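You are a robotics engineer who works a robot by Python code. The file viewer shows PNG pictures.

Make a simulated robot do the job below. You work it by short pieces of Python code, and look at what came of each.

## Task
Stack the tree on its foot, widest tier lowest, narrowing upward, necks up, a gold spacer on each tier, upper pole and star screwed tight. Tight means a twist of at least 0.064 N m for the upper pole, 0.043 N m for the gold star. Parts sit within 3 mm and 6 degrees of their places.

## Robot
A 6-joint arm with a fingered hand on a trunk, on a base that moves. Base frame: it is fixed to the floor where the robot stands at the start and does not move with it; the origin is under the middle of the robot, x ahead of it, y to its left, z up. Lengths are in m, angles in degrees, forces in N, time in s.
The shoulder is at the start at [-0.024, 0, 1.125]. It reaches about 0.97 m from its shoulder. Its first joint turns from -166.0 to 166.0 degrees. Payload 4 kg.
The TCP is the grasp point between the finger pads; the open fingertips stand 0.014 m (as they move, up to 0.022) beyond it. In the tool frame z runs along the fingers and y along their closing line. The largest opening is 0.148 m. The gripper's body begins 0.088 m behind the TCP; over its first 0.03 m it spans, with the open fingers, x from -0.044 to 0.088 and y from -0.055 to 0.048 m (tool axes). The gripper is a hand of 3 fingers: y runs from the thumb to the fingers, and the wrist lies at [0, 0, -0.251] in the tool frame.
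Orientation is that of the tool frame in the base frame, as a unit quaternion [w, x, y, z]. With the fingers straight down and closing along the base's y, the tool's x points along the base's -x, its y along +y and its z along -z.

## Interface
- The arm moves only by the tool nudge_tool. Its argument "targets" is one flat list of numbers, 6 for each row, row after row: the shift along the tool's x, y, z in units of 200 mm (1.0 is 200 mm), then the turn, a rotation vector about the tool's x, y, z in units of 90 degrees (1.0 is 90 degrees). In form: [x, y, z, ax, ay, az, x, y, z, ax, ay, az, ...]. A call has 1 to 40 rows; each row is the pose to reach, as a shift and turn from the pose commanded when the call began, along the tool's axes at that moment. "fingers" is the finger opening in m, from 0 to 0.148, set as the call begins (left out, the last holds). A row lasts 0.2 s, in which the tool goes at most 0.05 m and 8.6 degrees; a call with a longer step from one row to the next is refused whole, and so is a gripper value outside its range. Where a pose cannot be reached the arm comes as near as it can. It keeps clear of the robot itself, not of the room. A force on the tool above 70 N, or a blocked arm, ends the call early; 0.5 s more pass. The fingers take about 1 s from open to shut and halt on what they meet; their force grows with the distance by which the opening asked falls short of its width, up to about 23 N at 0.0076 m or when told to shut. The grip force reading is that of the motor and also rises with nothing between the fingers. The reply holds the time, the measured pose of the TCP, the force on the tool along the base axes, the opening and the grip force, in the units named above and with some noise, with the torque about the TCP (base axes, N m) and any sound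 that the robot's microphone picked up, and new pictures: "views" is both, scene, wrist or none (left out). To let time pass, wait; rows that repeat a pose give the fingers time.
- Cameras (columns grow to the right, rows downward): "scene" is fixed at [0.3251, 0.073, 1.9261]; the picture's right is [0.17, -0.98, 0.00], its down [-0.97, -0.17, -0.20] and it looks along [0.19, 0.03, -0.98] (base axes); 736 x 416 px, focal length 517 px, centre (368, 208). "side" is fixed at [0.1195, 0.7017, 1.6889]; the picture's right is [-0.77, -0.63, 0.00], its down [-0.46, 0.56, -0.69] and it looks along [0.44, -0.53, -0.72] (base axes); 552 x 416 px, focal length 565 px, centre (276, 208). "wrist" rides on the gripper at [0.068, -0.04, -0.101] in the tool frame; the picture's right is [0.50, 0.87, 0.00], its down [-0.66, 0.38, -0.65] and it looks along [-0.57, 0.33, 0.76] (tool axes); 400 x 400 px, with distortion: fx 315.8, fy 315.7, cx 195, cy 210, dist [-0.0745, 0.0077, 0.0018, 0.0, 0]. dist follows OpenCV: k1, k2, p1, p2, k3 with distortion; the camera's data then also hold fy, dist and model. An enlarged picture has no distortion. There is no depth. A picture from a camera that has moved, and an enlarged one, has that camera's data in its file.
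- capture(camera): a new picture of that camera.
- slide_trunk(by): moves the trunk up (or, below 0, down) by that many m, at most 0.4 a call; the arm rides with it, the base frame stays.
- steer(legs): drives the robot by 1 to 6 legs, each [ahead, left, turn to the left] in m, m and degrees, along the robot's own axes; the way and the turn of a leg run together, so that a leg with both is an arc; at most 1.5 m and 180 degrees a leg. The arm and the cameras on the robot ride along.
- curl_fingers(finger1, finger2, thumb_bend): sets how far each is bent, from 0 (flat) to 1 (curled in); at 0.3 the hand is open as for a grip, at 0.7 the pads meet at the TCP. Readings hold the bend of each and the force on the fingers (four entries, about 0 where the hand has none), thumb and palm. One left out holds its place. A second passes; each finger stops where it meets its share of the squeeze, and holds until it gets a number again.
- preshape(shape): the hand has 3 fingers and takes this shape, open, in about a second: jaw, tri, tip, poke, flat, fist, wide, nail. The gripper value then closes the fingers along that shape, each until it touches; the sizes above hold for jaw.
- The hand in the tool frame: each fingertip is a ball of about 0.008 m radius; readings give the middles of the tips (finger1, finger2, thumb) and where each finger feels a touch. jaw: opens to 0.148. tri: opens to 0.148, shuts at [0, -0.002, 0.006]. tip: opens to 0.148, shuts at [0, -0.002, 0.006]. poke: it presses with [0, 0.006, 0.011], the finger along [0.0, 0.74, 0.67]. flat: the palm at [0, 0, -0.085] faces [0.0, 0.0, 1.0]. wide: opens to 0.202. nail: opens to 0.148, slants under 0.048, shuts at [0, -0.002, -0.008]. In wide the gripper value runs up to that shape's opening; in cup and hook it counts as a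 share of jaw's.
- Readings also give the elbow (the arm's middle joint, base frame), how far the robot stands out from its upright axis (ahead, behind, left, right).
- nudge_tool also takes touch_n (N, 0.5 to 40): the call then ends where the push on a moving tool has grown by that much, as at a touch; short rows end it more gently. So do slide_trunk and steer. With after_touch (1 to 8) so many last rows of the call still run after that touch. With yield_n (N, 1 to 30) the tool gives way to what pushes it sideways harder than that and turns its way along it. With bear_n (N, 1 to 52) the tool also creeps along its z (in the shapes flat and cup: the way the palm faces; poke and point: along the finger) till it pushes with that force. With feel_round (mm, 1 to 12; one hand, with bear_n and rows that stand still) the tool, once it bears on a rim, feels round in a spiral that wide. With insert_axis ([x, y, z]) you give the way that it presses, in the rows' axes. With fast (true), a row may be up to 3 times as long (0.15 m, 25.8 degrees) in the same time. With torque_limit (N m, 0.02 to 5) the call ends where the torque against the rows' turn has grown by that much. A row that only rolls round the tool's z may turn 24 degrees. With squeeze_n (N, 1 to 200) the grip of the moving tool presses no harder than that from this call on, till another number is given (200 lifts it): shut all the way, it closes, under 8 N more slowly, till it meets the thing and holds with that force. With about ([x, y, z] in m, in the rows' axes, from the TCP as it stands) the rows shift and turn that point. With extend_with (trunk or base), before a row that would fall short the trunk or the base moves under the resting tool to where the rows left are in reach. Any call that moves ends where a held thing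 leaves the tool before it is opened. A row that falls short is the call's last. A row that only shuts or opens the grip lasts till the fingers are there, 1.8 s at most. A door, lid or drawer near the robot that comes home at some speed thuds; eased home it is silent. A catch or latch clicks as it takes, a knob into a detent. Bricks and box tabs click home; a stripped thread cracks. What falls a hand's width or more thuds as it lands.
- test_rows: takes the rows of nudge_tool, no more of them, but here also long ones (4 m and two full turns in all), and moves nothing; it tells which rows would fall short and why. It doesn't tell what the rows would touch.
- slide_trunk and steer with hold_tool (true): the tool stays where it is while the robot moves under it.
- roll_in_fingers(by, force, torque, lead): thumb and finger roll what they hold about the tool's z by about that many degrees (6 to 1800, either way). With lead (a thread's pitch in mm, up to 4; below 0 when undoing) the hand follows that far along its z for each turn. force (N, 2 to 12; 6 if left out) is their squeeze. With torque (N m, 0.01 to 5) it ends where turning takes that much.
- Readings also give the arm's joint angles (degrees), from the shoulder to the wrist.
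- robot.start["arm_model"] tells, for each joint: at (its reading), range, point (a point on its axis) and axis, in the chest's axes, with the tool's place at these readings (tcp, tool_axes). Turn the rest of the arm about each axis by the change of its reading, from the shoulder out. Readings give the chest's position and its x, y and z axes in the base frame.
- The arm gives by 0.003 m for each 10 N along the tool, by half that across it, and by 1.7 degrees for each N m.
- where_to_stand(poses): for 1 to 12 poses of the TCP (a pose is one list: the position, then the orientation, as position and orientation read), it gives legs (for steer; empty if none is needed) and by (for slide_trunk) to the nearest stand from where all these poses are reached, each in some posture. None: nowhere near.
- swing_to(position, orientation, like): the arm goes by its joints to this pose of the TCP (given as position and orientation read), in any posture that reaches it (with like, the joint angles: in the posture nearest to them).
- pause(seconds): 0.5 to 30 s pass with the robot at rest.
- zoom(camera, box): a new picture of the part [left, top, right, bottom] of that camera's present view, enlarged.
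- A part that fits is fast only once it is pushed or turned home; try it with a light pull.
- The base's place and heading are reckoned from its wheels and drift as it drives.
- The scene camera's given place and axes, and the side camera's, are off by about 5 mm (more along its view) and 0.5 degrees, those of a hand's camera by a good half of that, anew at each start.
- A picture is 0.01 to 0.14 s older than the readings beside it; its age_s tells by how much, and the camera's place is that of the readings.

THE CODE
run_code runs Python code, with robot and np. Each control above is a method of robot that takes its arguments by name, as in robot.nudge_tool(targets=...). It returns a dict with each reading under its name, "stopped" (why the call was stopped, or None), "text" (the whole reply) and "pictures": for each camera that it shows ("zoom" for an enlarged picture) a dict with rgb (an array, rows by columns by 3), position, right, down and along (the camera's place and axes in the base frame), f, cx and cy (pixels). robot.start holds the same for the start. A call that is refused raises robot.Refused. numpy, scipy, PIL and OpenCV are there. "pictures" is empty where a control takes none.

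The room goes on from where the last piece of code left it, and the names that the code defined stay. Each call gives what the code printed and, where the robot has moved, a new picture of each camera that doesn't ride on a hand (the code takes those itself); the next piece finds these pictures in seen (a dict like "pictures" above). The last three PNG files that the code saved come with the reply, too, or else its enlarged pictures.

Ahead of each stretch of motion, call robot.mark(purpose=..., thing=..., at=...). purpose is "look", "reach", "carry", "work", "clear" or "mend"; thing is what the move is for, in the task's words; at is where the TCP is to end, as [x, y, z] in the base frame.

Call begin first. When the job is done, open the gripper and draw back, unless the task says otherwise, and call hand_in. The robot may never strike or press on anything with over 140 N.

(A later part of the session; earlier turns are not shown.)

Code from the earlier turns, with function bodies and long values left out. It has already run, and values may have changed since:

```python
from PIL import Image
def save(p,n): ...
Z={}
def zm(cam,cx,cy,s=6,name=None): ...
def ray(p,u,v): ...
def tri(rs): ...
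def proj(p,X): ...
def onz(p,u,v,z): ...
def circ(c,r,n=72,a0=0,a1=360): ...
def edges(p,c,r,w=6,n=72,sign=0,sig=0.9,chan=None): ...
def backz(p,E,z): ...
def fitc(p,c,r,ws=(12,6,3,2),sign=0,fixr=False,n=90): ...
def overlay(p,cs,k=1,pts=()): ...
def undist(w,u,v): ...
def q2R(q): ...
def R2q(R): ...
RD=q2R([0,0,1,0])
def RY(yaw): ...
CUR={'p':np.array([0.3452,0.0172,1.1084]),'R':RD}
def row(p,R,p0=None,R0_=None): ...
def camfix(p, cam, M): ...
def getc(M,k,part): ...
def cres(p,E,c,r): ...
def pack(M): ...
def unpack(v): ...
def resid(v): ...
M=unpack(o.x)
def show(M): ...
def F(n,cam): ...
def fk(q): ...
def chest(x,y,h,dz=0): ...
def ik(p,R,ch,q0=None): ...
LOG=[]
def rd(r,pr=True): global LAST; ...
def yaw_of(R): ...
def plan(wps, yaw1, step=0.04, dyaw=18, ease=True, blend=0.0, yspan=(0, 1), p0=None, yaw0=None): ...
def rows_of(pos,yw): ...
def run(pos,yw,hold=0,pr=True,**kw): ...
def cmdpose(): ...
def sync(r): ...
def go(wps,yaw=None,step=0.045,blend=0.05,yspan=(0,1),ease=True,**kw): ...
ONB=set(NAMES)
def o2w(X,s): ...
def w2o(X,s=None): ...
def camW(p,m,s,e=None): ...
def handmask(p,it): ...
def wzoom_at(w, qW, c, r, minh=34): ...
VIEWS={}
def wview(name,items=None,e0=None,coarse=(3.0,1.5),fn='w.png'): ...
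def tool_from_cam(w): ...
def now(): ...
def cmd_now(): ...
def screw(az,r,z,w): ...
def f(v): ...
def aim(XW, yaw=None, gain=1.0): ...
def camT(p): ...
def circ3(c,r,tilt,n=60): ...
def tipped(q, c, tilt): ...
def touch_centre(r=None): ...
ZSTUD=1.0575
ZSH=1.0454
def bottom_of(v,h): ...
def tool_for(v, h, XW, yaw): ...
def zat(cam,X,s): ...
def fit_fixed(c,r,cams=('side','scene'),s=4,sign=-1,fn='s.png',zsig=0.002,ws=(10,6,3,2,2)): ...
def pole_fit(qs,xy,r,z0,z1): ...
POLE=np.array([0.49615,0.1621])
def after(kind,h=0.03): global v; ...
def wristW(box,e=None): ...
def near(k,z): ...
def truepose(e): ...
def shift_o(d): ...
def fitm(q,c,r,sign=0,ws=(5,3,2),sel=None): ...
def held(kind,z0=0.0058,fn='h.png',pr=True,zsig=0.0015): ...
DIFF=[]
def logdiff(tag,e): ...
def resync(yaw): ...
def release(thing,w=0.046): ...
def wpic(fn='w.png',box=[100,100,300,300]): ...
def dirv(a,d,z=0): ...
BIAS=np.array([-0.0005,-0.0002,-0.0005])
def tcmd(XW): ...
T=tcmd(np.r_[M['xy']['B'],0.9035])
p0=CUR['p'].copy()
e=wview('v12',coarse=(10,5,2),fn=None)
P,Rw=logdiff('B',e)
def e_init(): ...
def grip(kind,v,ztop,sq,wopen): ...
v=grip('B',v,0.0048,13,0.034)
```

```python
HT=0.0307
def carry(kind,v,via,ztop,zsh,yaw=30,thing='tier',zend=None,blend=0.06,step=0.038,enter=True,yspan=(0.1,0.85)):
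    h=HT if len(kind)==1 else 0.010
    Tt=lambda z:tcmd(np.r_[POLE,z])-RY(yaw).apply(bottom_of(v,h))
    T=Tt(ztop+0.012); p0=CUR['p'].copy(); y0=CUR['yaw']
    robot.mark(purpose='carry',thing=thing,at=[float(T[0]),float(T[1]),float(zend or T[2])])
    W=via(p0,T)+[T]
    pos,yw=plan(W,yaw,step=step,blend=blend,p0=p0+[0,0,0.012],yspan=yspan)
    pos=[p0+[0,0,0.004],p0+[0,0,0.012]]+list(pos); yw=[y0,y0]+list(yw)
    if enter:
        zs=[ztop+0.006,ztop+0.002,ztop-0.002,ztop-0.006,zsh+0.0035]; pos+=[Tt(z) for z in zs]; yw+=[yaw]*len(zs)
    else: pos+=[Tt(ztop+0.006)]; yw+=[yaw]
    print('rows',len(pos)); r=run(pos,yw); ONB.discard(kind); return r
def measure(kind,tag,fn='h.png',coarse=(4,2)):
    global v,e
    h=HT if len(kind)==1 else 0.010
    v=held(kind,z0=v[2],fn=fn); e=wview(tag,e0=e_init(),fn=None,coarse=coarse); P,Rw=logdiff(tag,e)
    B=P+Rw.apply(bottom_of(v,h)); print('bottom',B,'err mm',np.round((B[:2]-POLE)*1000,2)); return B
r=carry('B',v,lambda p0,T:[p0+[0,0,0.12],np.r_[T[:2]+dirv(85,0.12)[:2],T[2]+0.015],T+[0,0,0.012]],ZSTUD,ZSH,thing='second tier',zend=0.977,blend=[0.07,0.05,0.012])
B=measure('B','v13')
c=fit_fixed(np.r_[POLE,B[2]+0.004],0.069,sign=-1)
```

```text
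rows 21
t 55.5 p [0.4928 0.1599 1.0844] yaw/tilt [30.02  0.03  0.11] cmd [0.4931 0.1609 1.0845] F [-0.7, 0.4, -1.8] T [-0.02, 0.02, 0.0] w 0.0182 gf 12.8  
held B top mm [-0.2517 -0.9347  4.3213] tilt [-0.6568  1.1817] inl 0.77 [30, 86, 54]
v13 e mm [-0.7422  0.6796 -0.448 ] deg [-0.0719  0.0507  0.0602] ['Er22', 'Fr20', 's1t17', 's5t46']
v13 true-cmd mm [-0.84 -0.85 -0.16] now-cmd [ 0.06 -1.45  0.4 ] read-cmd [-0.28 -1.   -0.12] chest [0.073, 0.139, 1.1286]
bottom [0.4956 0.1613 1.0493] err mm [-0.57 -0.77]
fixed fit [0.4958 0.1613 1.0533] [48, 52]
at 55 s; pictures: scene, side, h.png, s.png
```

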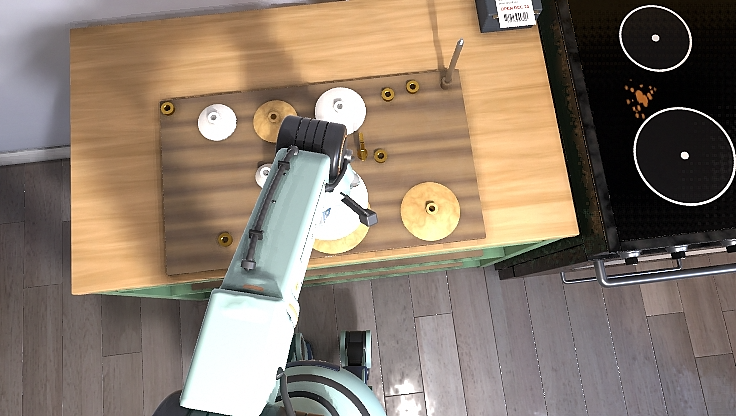

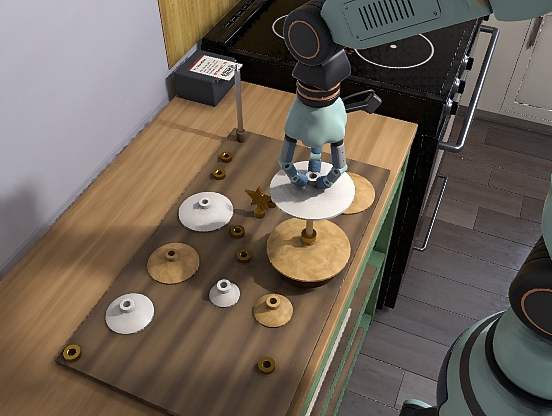

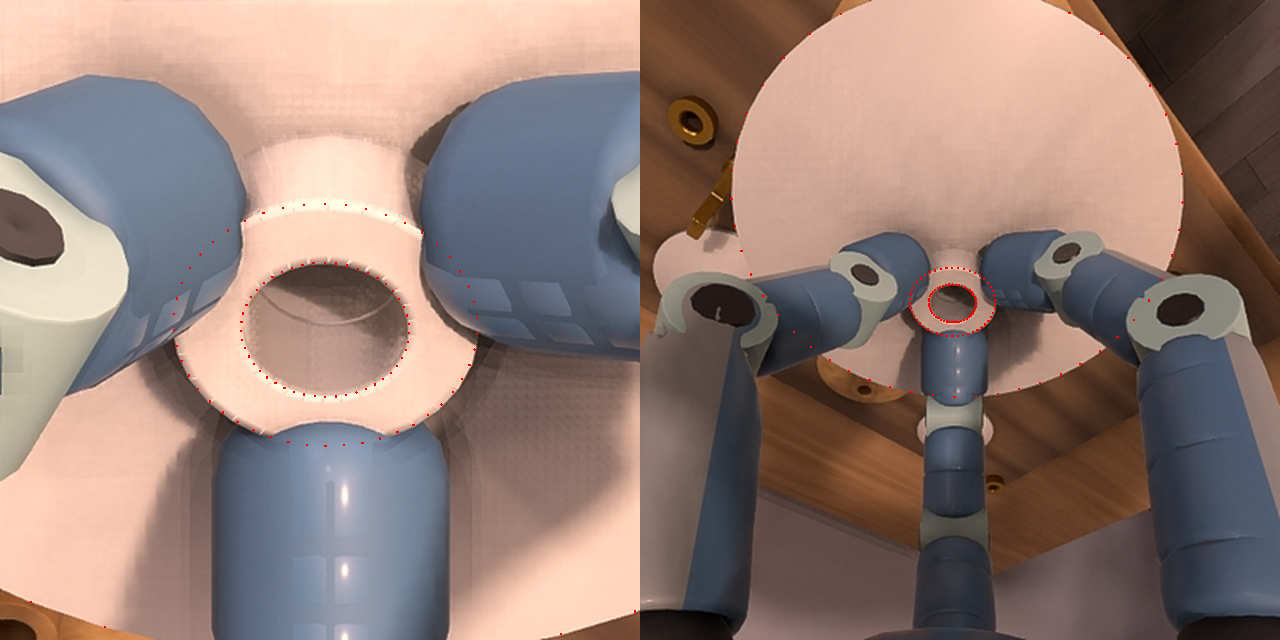

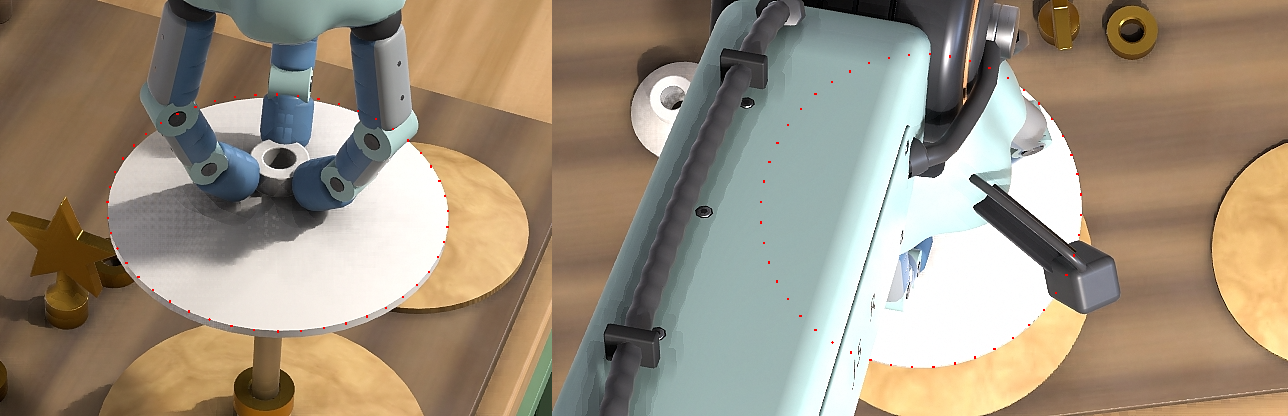

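```python
def thread(kind,B,zsh,zend_bottom,gain=0.8,tn=4,extra=(0,0)):
    d=np.r_[gain*(POLE-B[:2])+extra,0]; p0=CUR['p']+shift_o(d); y=CUR['yaw']
    zb=[zsh+0.002,zsh+0.0003,zsh-0.0015,zsh-0.004]
    while zb[-1]-0.005>zend_bottom+0.004: zb.append(zb[-1]-0.005)
    zb+=[(zb[-1]+zend_bottom)/2-0.0005,zend_bottom]
    r=run([p0+[0,0,z-B[2]] for z in zb],[y]*len(zb),touch_n=tn)
    if r['stopped']: resync(y)
    return r
r=thread('B',B,ZSH,0.9415)
B=measure('B','v14'); zm('side',310,225,4,'s')
```

```text
t 60.7 p [0.4932 0.1616 0.9786] yaw/tilt [30.02  0.03  0.11] cmd [0.4935 0.1615 0.9767] F [-0.2, -0.5, -0.3] T [-0.06, 0.01, -0.02] w 0.0187 gf 13.2  
held B top mm [ 0.3171 -1.5849  4.2904] tilt [-0.6541  0.3466] inl 0.92 [21, 57, 58]
v14 e mm [-0.3653 -0.0132 -2.2506] deg [0.002  0.0369 0.1512] ['Er43', 'Fr20', 'Ht16', 's1t35']
v14 true-cmd mm [ 0.17 -0.14  0.65] now-cmd [ 0.78 -0.23  2.93] read-cmd [-0.33  0.09  1.92] chest [0.0729, 0.139, 1.1286]
bottom [0.4973 0.1621 0.9423] err mm [1.17 0.  ]
at 61 s; pictures: scene, side, h.png, s.png
```

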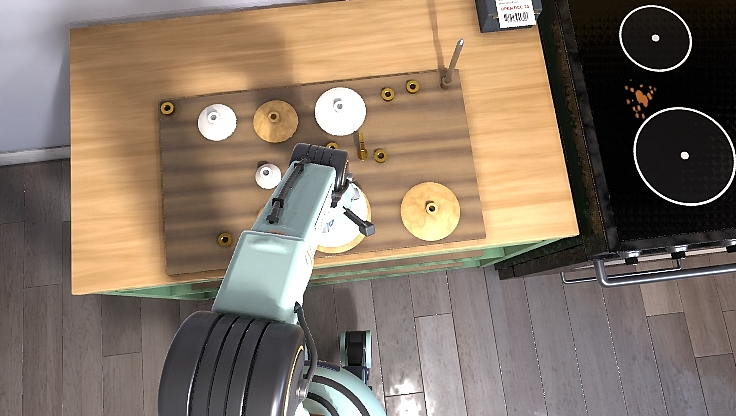

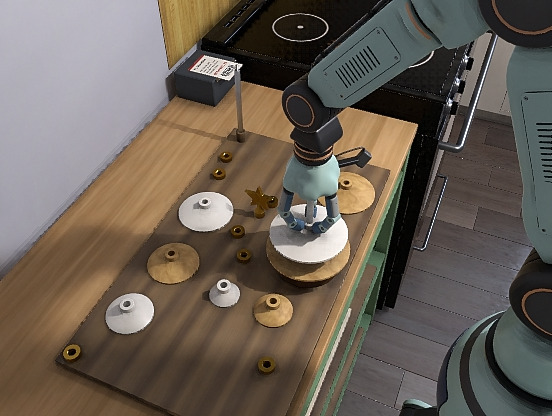

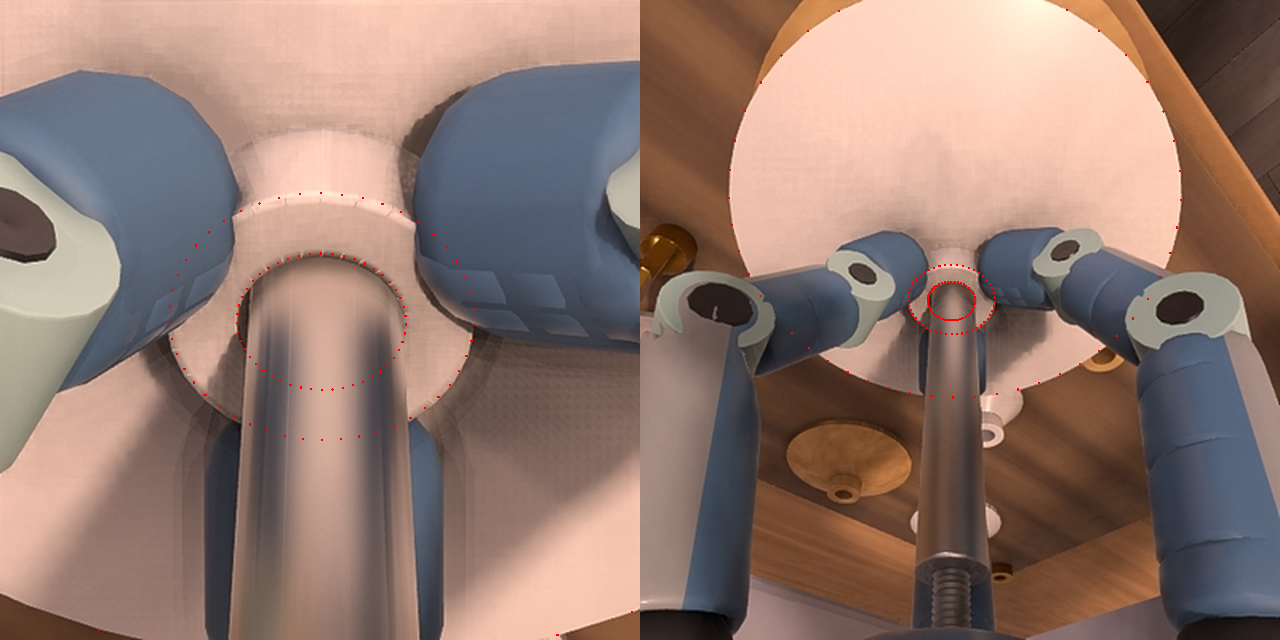

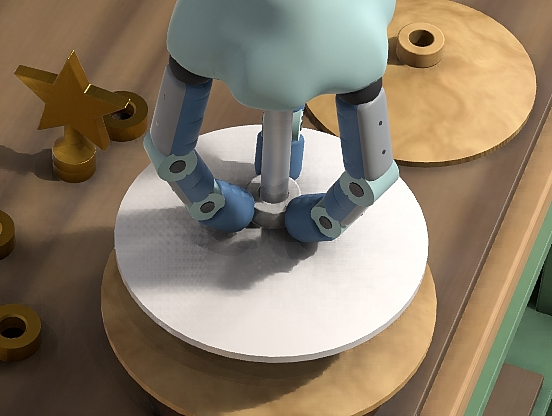

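```python
release('second tier',0.040)
e=wview('v15',e0=e_init(),fn=None); pole_fit([zat('side',np.r_[POLE,1.0],6),wristW([120,150,270,300],e)],POLE,0.006,0.985,1.02)
T=tcmd(np.r_[M['xy']['s3'],0.93]); robot.mark(purpose='reach',thing='gold spacer',at=[T[0],T[1],0.877])
p0=CUR['p'].copy()
r=go([[p0[0],p0[1],1.115],[T[0],T[1],1.115],T],yaw=-115,blend=0.035,step=0.04,yspan=(0,0.8),fingers=0.040)
e=wview('v16',e0=e_init(),coarse=(8,4,2)); P,Rw=logdiff('s3',e); print(P,M['xy']['s3'],(Rw*RD.inv()).as_euler('zyx',degrees=True))
zm('side',255,235,3,'s')
```

```text
t 61.7 p [0.4935 0.162  0.9757] yaw/tilt [30.02  0.03  0.11] cmd [0.4935 0.1615 0.9767] F [0.2, 0.0, 0.2] T [0.04, -0.01, 0.01] w 0.04 gf 0.0  
v15 e mm [ 0.0282 -0.8649 -2.5663] deg [-0.0125  0.0623  0.0362] ['Er43', 'Fr20', 'Gt20', 's1t39']
pole [0.4973 0.1616] r 0.00603 n 99 inl 0.9
t 67.8 p [0.5912 0.2294 0.9304] yaw/tilt [-115.07   -0.13    0.22] cmd [0.5906 0.2286 0.9305] F [-0.3, 0.3, -0.7] T [0.0, 0.05, -0.01] w 0.0402 gf 0.1  
v16 e mm [ 1.694  -4.3492 -0.5786] deg [-0.046  -0.159   0.0169] ['Ct33', 's3t47']
s3 true-cmd mm [ 0.72 -0.68 -0.54] now-cmd [-1.3   3.74 -0.04] read-cmd [ 0.56  0.8  -0.1 ] chest [0.0728, 0.139, 1.1286]
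[0.5951 0.2294 0.93  ] [0.5939 0.2299] [-115.2529   -0.2848    0.1434]
at 68 s; pictures: scene, side, w.png, s.png
```

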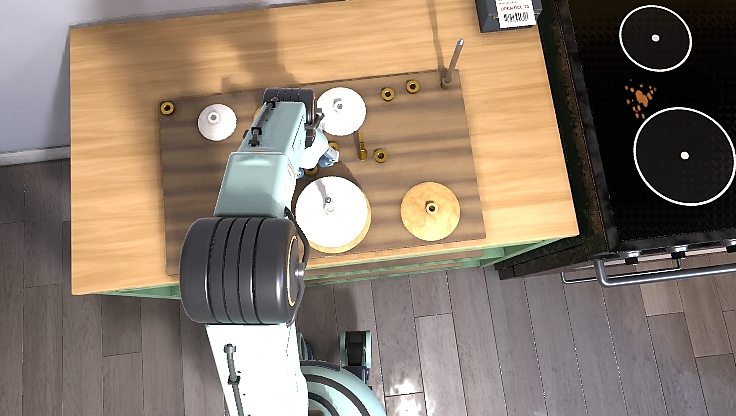

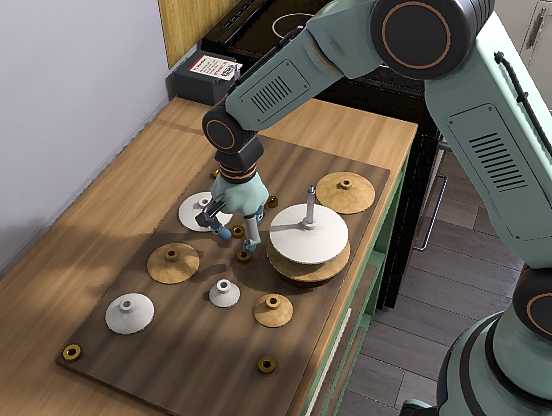

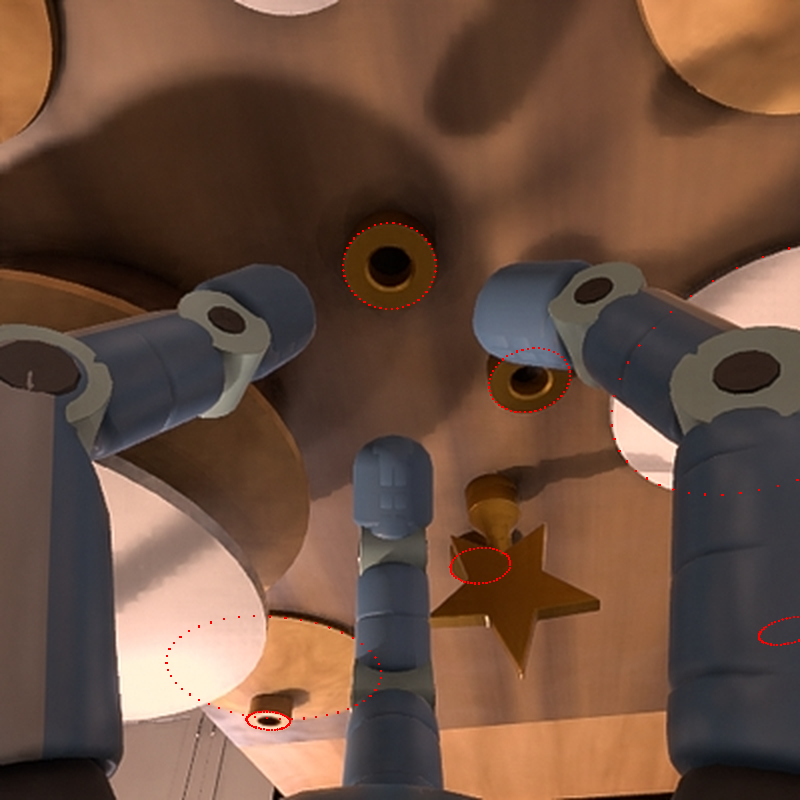

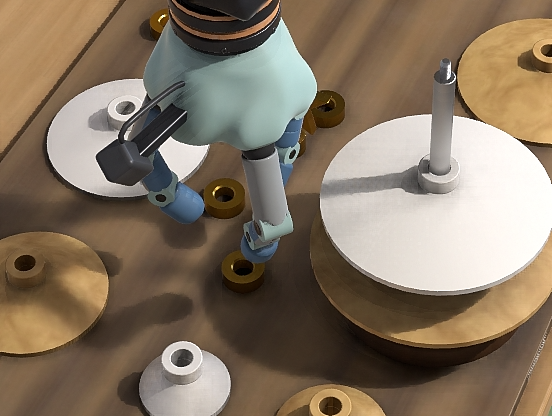

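```python
def pole_now(z0,z1,cams=('side','scene')):
    global POLE
    POLE=pole_fit([zat(c,np.r_[POLE,(z0+z1)/2],6) for c in cams],POLE,0.006,z0,z1); return POLE
pole_now(0.995,1.04); pole_now(0.995,1.04)
def grip_spacer(k,P,sq=10,wopen=0.035):
    global v
    y=CUR['yaw']; T=CUR['p']+shift_o(np.r_[M['xy'][k],0.8770]-P)
    pos,yw=plan([T+[0,0,0.02],T+[0,0,0.0025]],y,step=0.02,blend=0.008) if CUR['p'][2]-T[2]>0.03 else ([T+[0,0,0.0025]],[y])
    r=run(list(pos)+[T],list(yw)+[y],fingers=wopen)
    v=held(k,z0=0.006,fn=None,zsig=0.002)
    T=CUR['p']+CUR['R'].apply([v[0]*.7,v[1]*.7,v[2]-0.0051])
    r=run([T]*3,[y]*3,fingers=0.0,squeeze_n=sq)
    print({k:r[k] for k in('finger forces','touch','mean force') if k in r})
    v=held(k,z0=0.0052); return v
v=grip_spacer('s3',P)
```

```text
pole [0.4971 0.1619] r 0.00594 n 87 inl 0.77
pole [0.4971 0.1619] r 0.00595 n 93 inl 0.85
t 69.0 p [0.5899 0.2296 0.8777] yaw/tilt [-115.07   -0.04    0.16] cmd [0.5894 0.2291 0.8775] F [-0.4, -0.1, 0.2] T [0.05, -0.04, -0.03] w 0.0332 gf 0.0  
held s3 top mm [ 0.4462 -0.1345  5.7622] tilt [-0.1889 -0.3275] inl 0.99 [87, 71, 16]
t 70.4 p [0.5898 0.2301 0.8774] yaw/tilt [-115.07   -0.04    0.16] cmd [0.5895 0.2294 0.8769] F [0.2, -0.2, 0.4] T [0.0, 0.01, -0.01] w 0.0208 gf 10.4  
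{'finger forces': [8.9, 11.0, 0.1, 0.0, 8.9, 0.0], 'touch': [[0.0111, 0.0064, 0.0061], [-0.0118, 0.0066, 0.0074], [-0.001, -0.0108, 0.007]], 'mean force': [-0.28, -0.83, 1.53]}
held s3 top mm [-0.621   1.2991  4.9175] tilt [1.464  0.5469] inl 0.99 [52, 68, 19]
at 70 s; pictures: scene, side, h.png
```

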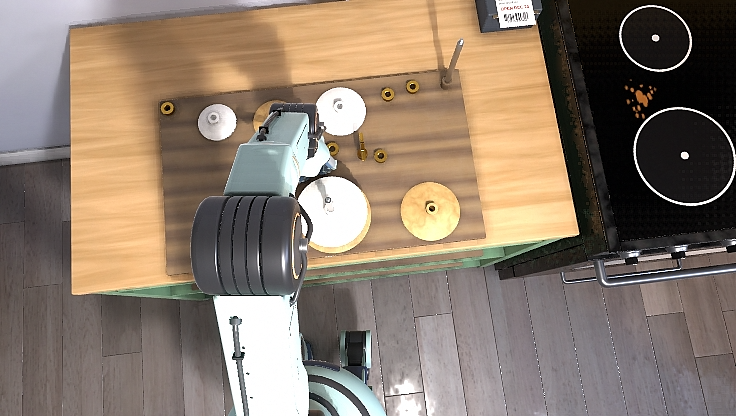

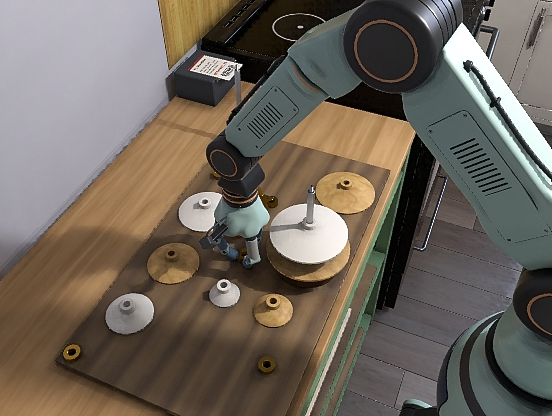

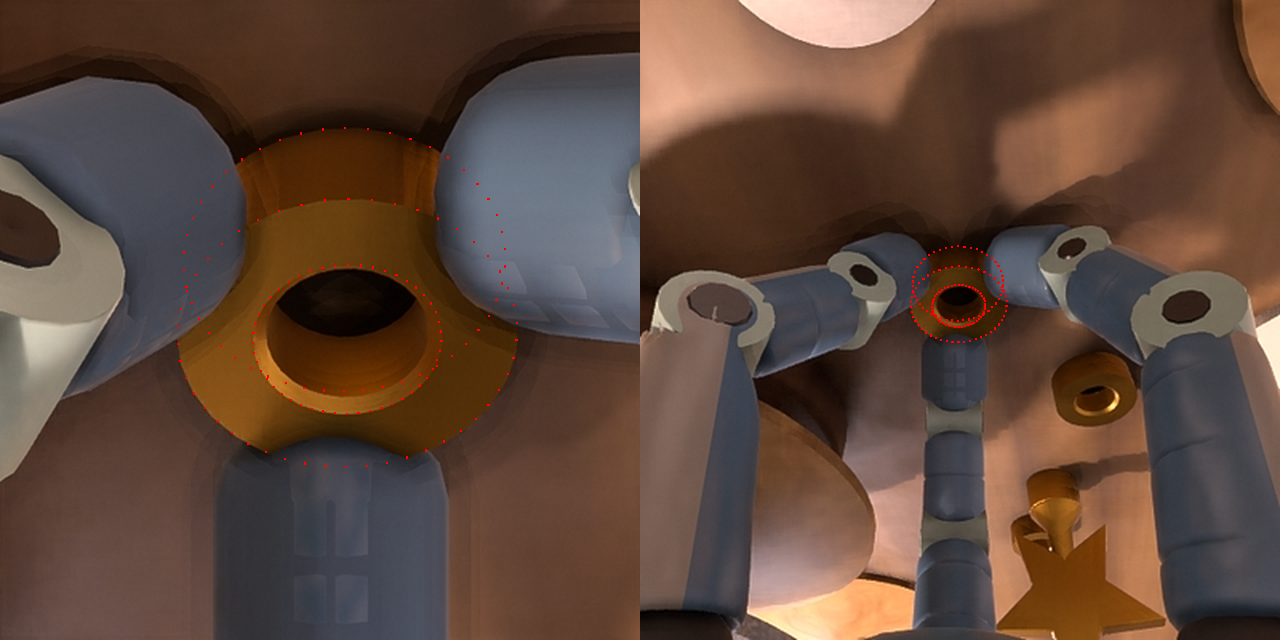

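```python
r=carry('s3',v,lambda p0,T:[np.r_[p0[:2],T[2]+0.02],T+[0,0,0.02]],ZSTUD,ZSH,yaw=-60,thing='gold spacer',zend=0.988,blend=[0.05,0.018],yspan=(0.4,0.95))
B=measure('s3','v17')
```

```text
rows 23
t 75.3 p [0.4926 0.1604 1.0643] yaw/tilt [-60.1    0.3    0.17] cmd [0.493  0.1601 1.0643] F [0.0, 0.7, -0.9] T [0.01, 0.04, -0.02] w 0.02 gf 9.6  
held s3 top mm [-0.7263  1.7865  4.9055] tilt [0.5239 1.2322] inl 0.99 [45, 80, 19]
v17 e mm [ 1.1924 -1.4521 -0.8195] deg [0.0346 0.0342 0.0446] ['Cr18', 'Dr19', 'Hr30', 'Dt16', 's7t48', 's8t27']
v17 true-cmd mm [ 0.53 -0.56 -0.42] now-cmd [-0.64  0.78  0.46] read-cmd [-0.38  0.33 -0.01] chest [0.0729, 0.139, 1.1286]
bottom [0.4986 0.1619 1.049 ] err mm [1.52 0.  ]
at 75 s; pictures: scene, side, h.png
```

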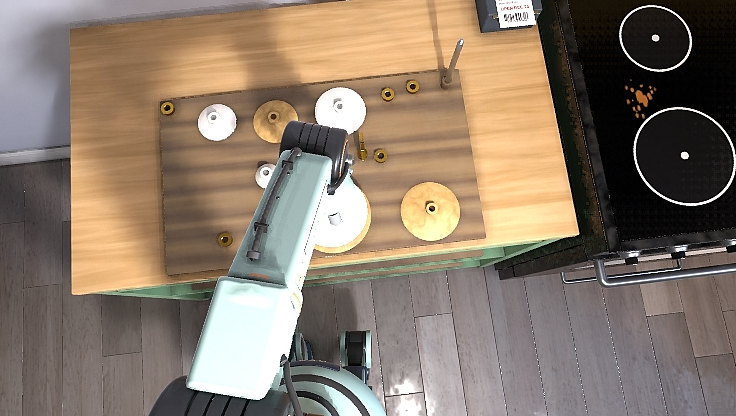

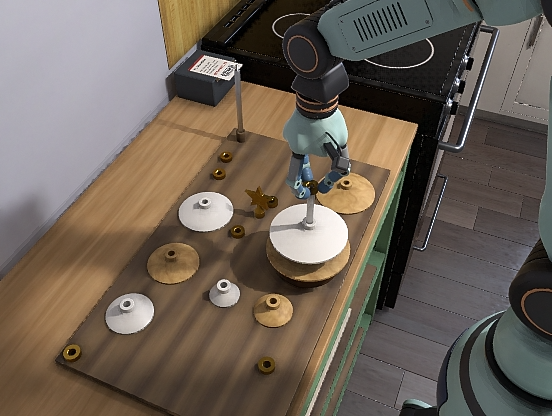

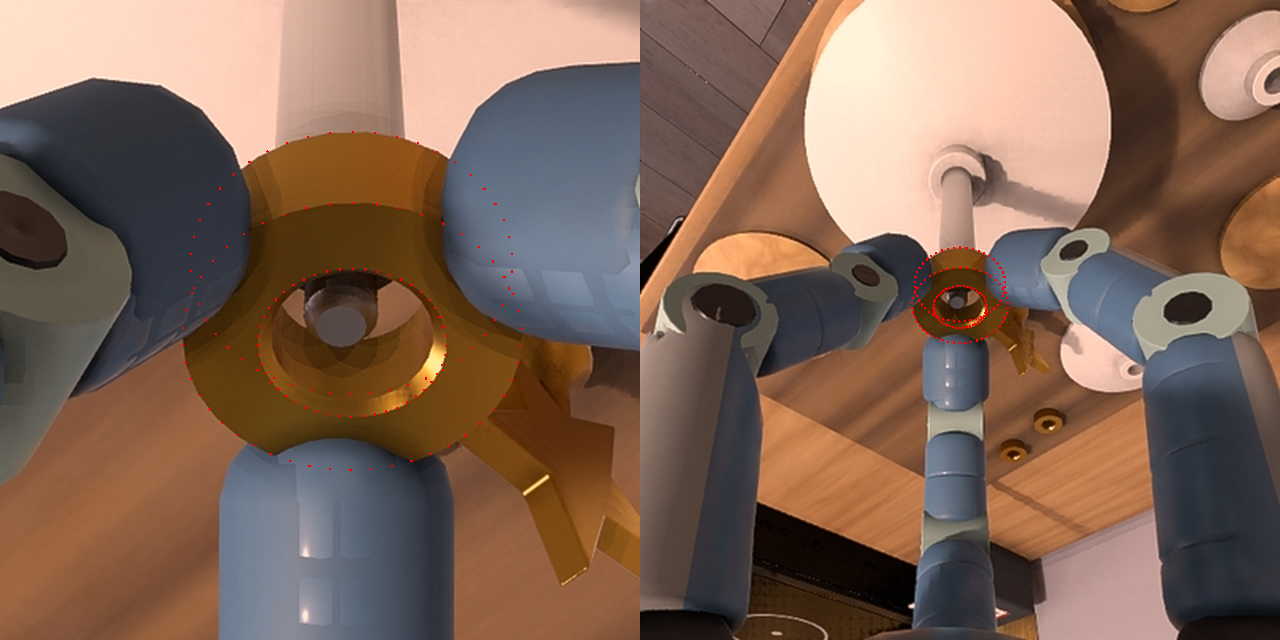

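```python
r=thread('s3',B,ZSH,0.9728,gain=0.9)
B=measure('s3','v18',fn=None); 
if not r['stopped'] or B[2]<0.975:
    release('gold spacer',0.044); zm('side',310,215,5,'s')
    T=tcmd(np.r_[M['xy']['C'],0.9035]); robot.mark(purpose='reach',thing='third tier',at=[T[0],T[1],0.897])
    p0=CUR['p'].copy()
    r=go([[p0[0],p0[1],1.105],[T[0]-0.015,T[1]+0.06,1.085],[T[0],T[1],0.99],T],yaw=30,blend=[0.025,0.06,0.05],step=0.04,yspan=(0,0.75),fingers=0.040)
    v=held('C',z0=0.012,zsig=0.003); pole_now(0.995,1.04)
```

```text
t 79.3 p [0.4933 0.1602 0.9896] yaw/tilt [-60.1    0.3    0.17] cmd [0.4916 0.1601 0.9881] F [-1.3, -0.8, 0.3] T [0.02, -0.02, 0.02] w 0.0198 gf 10.3  
held s3 top mm [-0.5018  1.4908  5.0041] tilt [ 0.0382 -0.1796] inl 0.97 [49, 44, 19]
v18 e mm [ 1.7563 -1.3767 -2.3938] deg [-0.0046  0.121  -0.0756] ['Cr17', 'Dr22', 's4t18', 's7t47', 's8t22']
v18 true-cmd mm [ 1.06 -0.53  0.51] now-cmd [-0.43  0.94  3.04] read-cmd [1.68 0.14 1.47] chest [0.0726, 0.1389, 1.1286]
bottom [0.4976 0.1618 0.9736] err mm [ 0.51 -0.1 ]
t 80.4 p [0.4924 0.1604 0.9888] yaw/tilt [-60.1    0.2    0.11] cmd [0.4916 0.1601 0.9881] F [-0.1, 0.2, 0.3] T [-0.02, 0.0, 0.0] w 0.044 gf 0.1  
t 84.6 p [ 0.5466 -0.0352  0.9023] yaw/tilt [30.13  0.22 -0.06] cmd [ 0.5456 -0.0351  0.904 ] F [-0.8, -0.4, -0.1] T [0.02, 0.01, 0.0] w 0.0403 gf 0.1  
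held C top mm [-0.4108  1.2878 10.3013] tilt [ 0.2584 -0.057 ] inl 0.8 [69, 80, 68]
pole [0.4972 0.1618] r 0.00598 n 99 inl 0.99
at 85 s; pictures: scene, side, s.png, h.png
```

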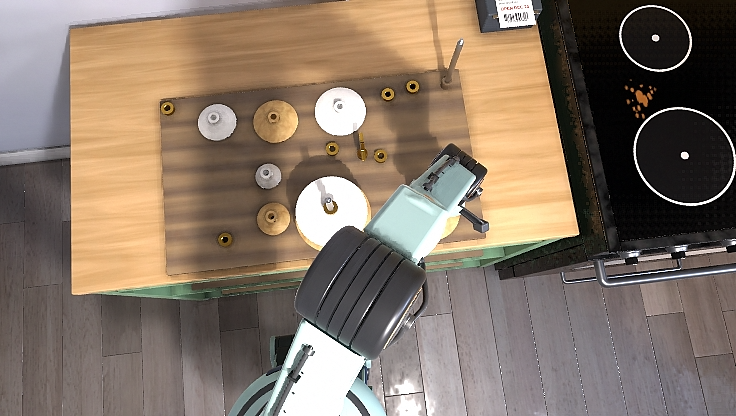

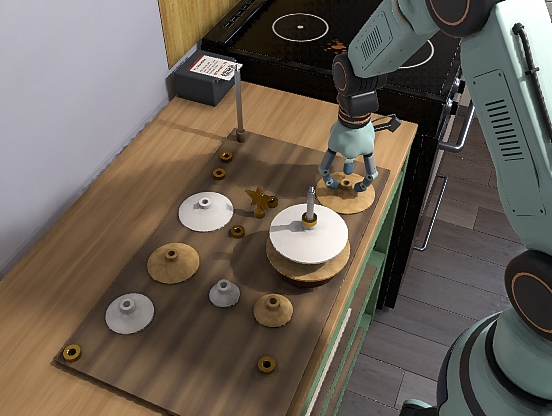

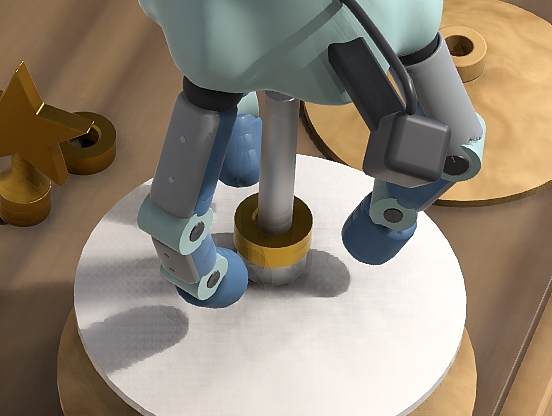

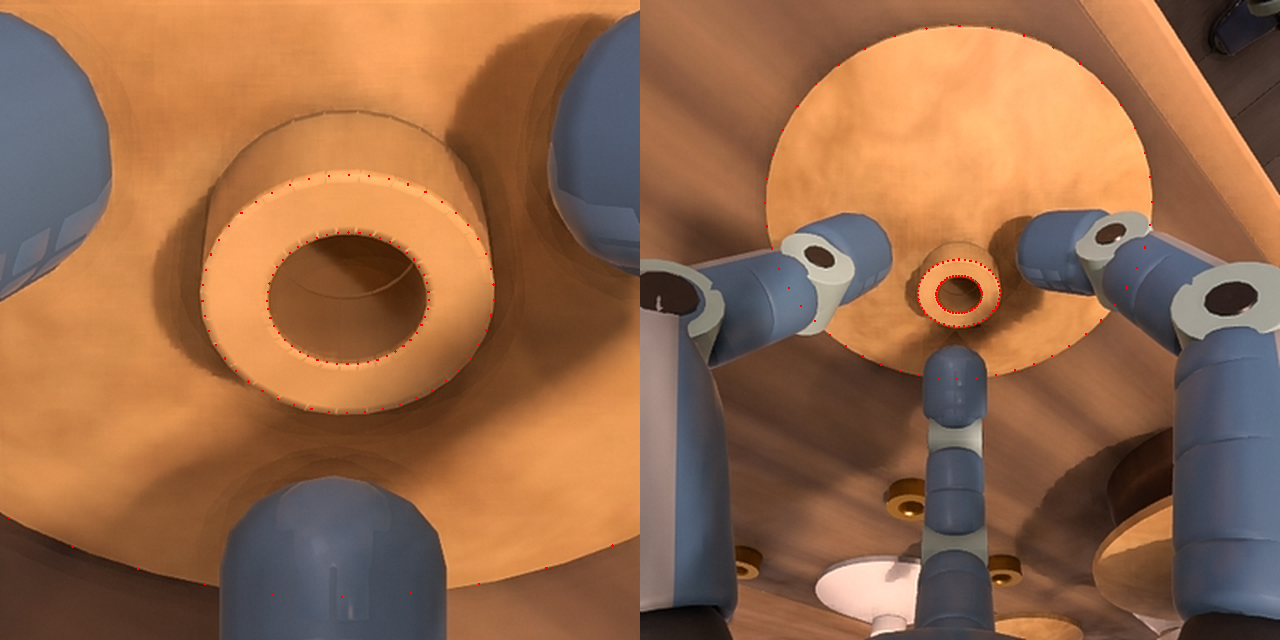

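```python
v=grip('C',v,0.0047,13,0.034)
if LAST['grip_width']>0.012 and v[2]<0.0065:
    r=carry('C',v,lambda p0,T:[p0+[0,0,0.15],np.r_[T[:2]+dirv(-75,0.11)[:2],T[2]+0.015],T+[0,0,0.012]],ZSTUD,ZSH,thing='third tier',zend=1.018,blend=[0.06,0.045,0.012])
    B=measure('C','v19'); c=fit_fixed(np.r_[POLE,B[2]+0.004],0.062,sign=-1)
```

```text
t 85.5 p [ 0.5448 -0.0337  0.8989] yaw/tilt [30.13  0.11 -0.03] cmd [ 0.5453 -0.0337  0.8984] F [0.4, 0.2, -0.1] T [-0.01, 0.01, 0.02] w 0.0333 gf 0.1  
t 86.9 p [ 0.5447 -0.0337  0.8987] yaw/tilt [30.13  0.11 -0.03] cmd [ 0.5453 -0.0337  0.8984] F [-0.3, 0.3, -0.1] T [0.04, 0.04, -0.02] w 0.0193 gf 9.4  
{'finger forces': [8.5, 7.9, 0.1, 0.1, 7.1, 0.0], 'touch': [[0.0113, 0.0054, 0.0047], [-0.0094, 0.0066, 0.0056], [0.0017, -0.0113, 0.0059]], 'mean force': [0.08, -0.16, 0.21]}
held C top mm [ 0.9157 -0.0733  5.9317] tilt [0.2307 0.3055] inl 0.82 [32, 88, 68]
rows 20
t 90.2 p [0.5029 0.1314 1.1209] yaw/tilt [30.13  0.02 -0.36] cmd [0.5029 0.1314 1.1209] F [1.2, 0.3, 0.4] T [0.0, 0.04, 0.01] w 0.0043 gf 0.1 STOP stopped in row 15: the held thing left the tool; the commanded pose is now the measured one
held C top mm [3.947  6.5104 5.6925] tilt [0.161  3.1689] inl 0.84 [7, 5, 22]
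v19 e mm [-0.746   0.1629 -1.9499] deg [-0.0163 -0.0279  0.0806] ['Dr22', 'Er19', 'Fr20', 'Gr16', 'Et44', 'Gt19', 's1t25', 's4t47', 's5t47']
v19 true-cmd mm [-0.8  -0.55 -0.43] now-cmd [-0.   -0.74  1.52] read-cmd [0. 0. 0.] chest [0.0731, 0.1394, 1.1294]
bottom [0.4973 0.1353 1.0841] err mm [  0.1  -26.53]
fixed fit [0.4932 0.161  1.0889] [7, 14]
at 90 s; pictures: scene, side, h.png, s.png
```

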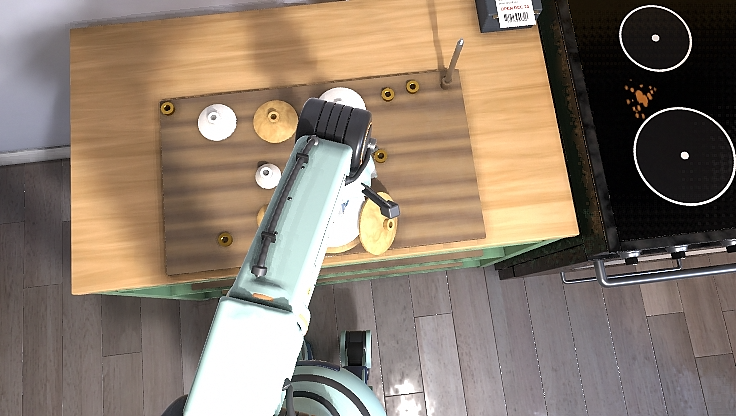

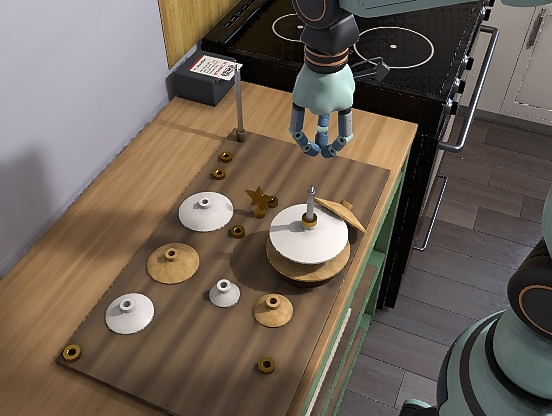

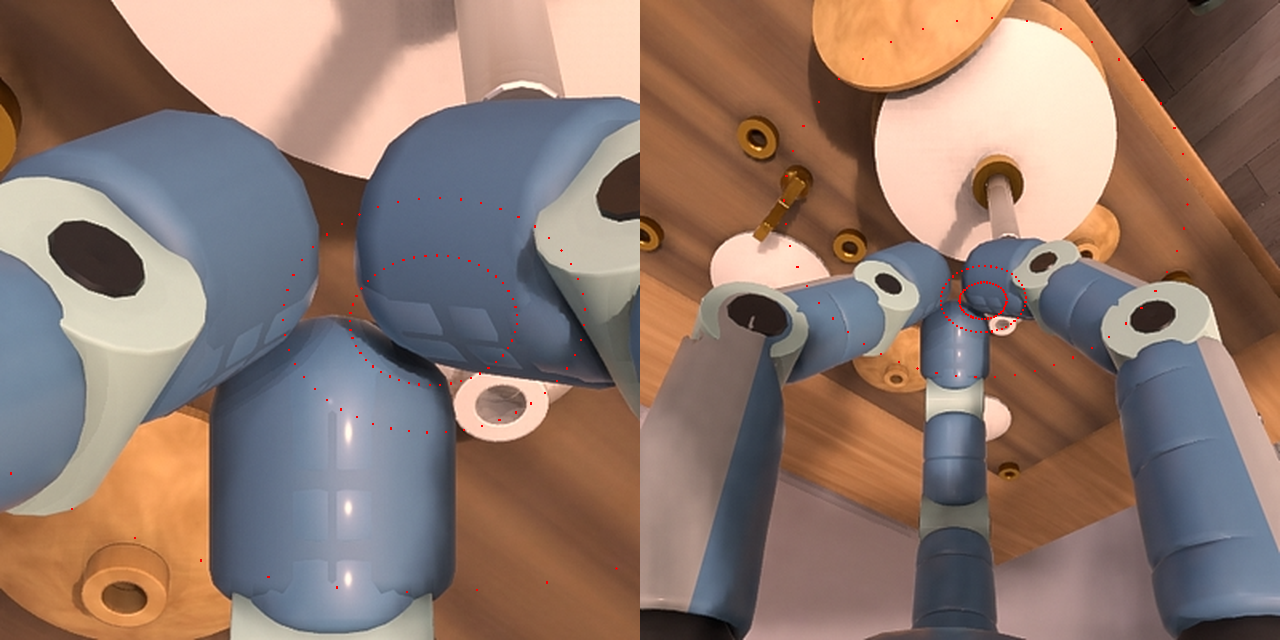

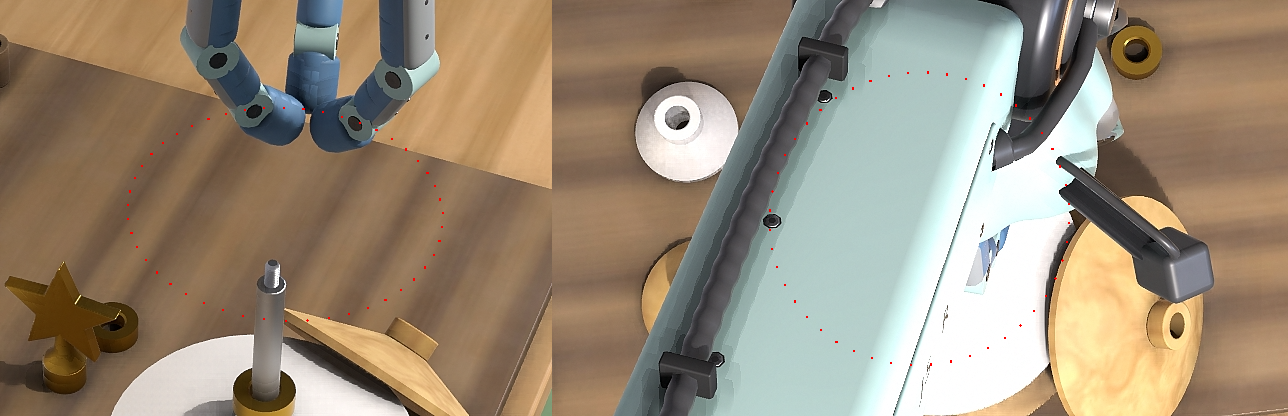

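```python
print(LOG[-1]['text'])
ONB.discard('C'); resync(30)
pole_now(0.995,1.04,cams=('side',))
Z['c_side']=camfix(zm('side',335,222,5),'side',M); Z['c_sc']=camfix(zm('scene',378,222,5),'scene',M)
Image.fromarray(Z['c_side']['rgb']).resize((1104,832),Image.LANCZOS).save('s.png'); Image.fromarray(Z['c_sc']['rgb']).resize((1472,832),Image.LANCZOS).save('s2.png')
e=wview('v19',e0=e_init(),fn='w.png')
```

```text
t: 90.2
position: [0.5029, 0.1314, 1.1209]
orientation: [-0.001, -0.26, 0.966, -0.003]
wrist_force: [1.2, 0.3, 0.4]
ft_torque: [0.0, 0.04, 0.01]
grip_width: 0.0043
grip_force: 0.1
shape: tip
bend: [0.68, 0.69, 0.69]
finger forces: [0.0, 0.0, 0.0, 0.0, 0.0, 0.1]
fingertips: [[0.0104, 0.0055, 0.0069], [-0.0073, 0.005, 0.0066], [0.0005, -0.0097, 0.0061]]
joint angles: [16.7, -1.5, 0.0, 111.2, 2.0, 63.0, -124.0]
elbow: [0.176, 0.1579, 1.4938]
joints allow a turn about the tool's z of: [290.0, -40.0]
trunk travel left (down, up): [-0.275, 0.042]
robot x, y, heading: [0.1261, 0.1518, 13.5]
stands out: [0.414, 0.278, 0.347, 0.26]
chest position: [0.0731, 0.1394, 1.1294]
chest axes: [[0.9637, 0.2318, -0.1323], [-0.2338, 0.9723, 0.0007], [0.1288, 0.0303, 0.9912]]
stops so far: 1
stopped in row 15: the held thing left the tool; the commanded pose is now the measured one
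pole [0.4456 0.2356] r 0.00598 n 49 inl 0.82
v19 e mm [-0.6956  0.1011 -1.8399] deg [-0.0149 -0.0174  0.0903] ['Dr22', 'Er19', 'Fr20', 'Gr16', 'Et43', 'Gt19', 's1t24', 's4t48', 's5t46']
at 90 s; pictures: scene, side, s.png, s2.png, w.png
```

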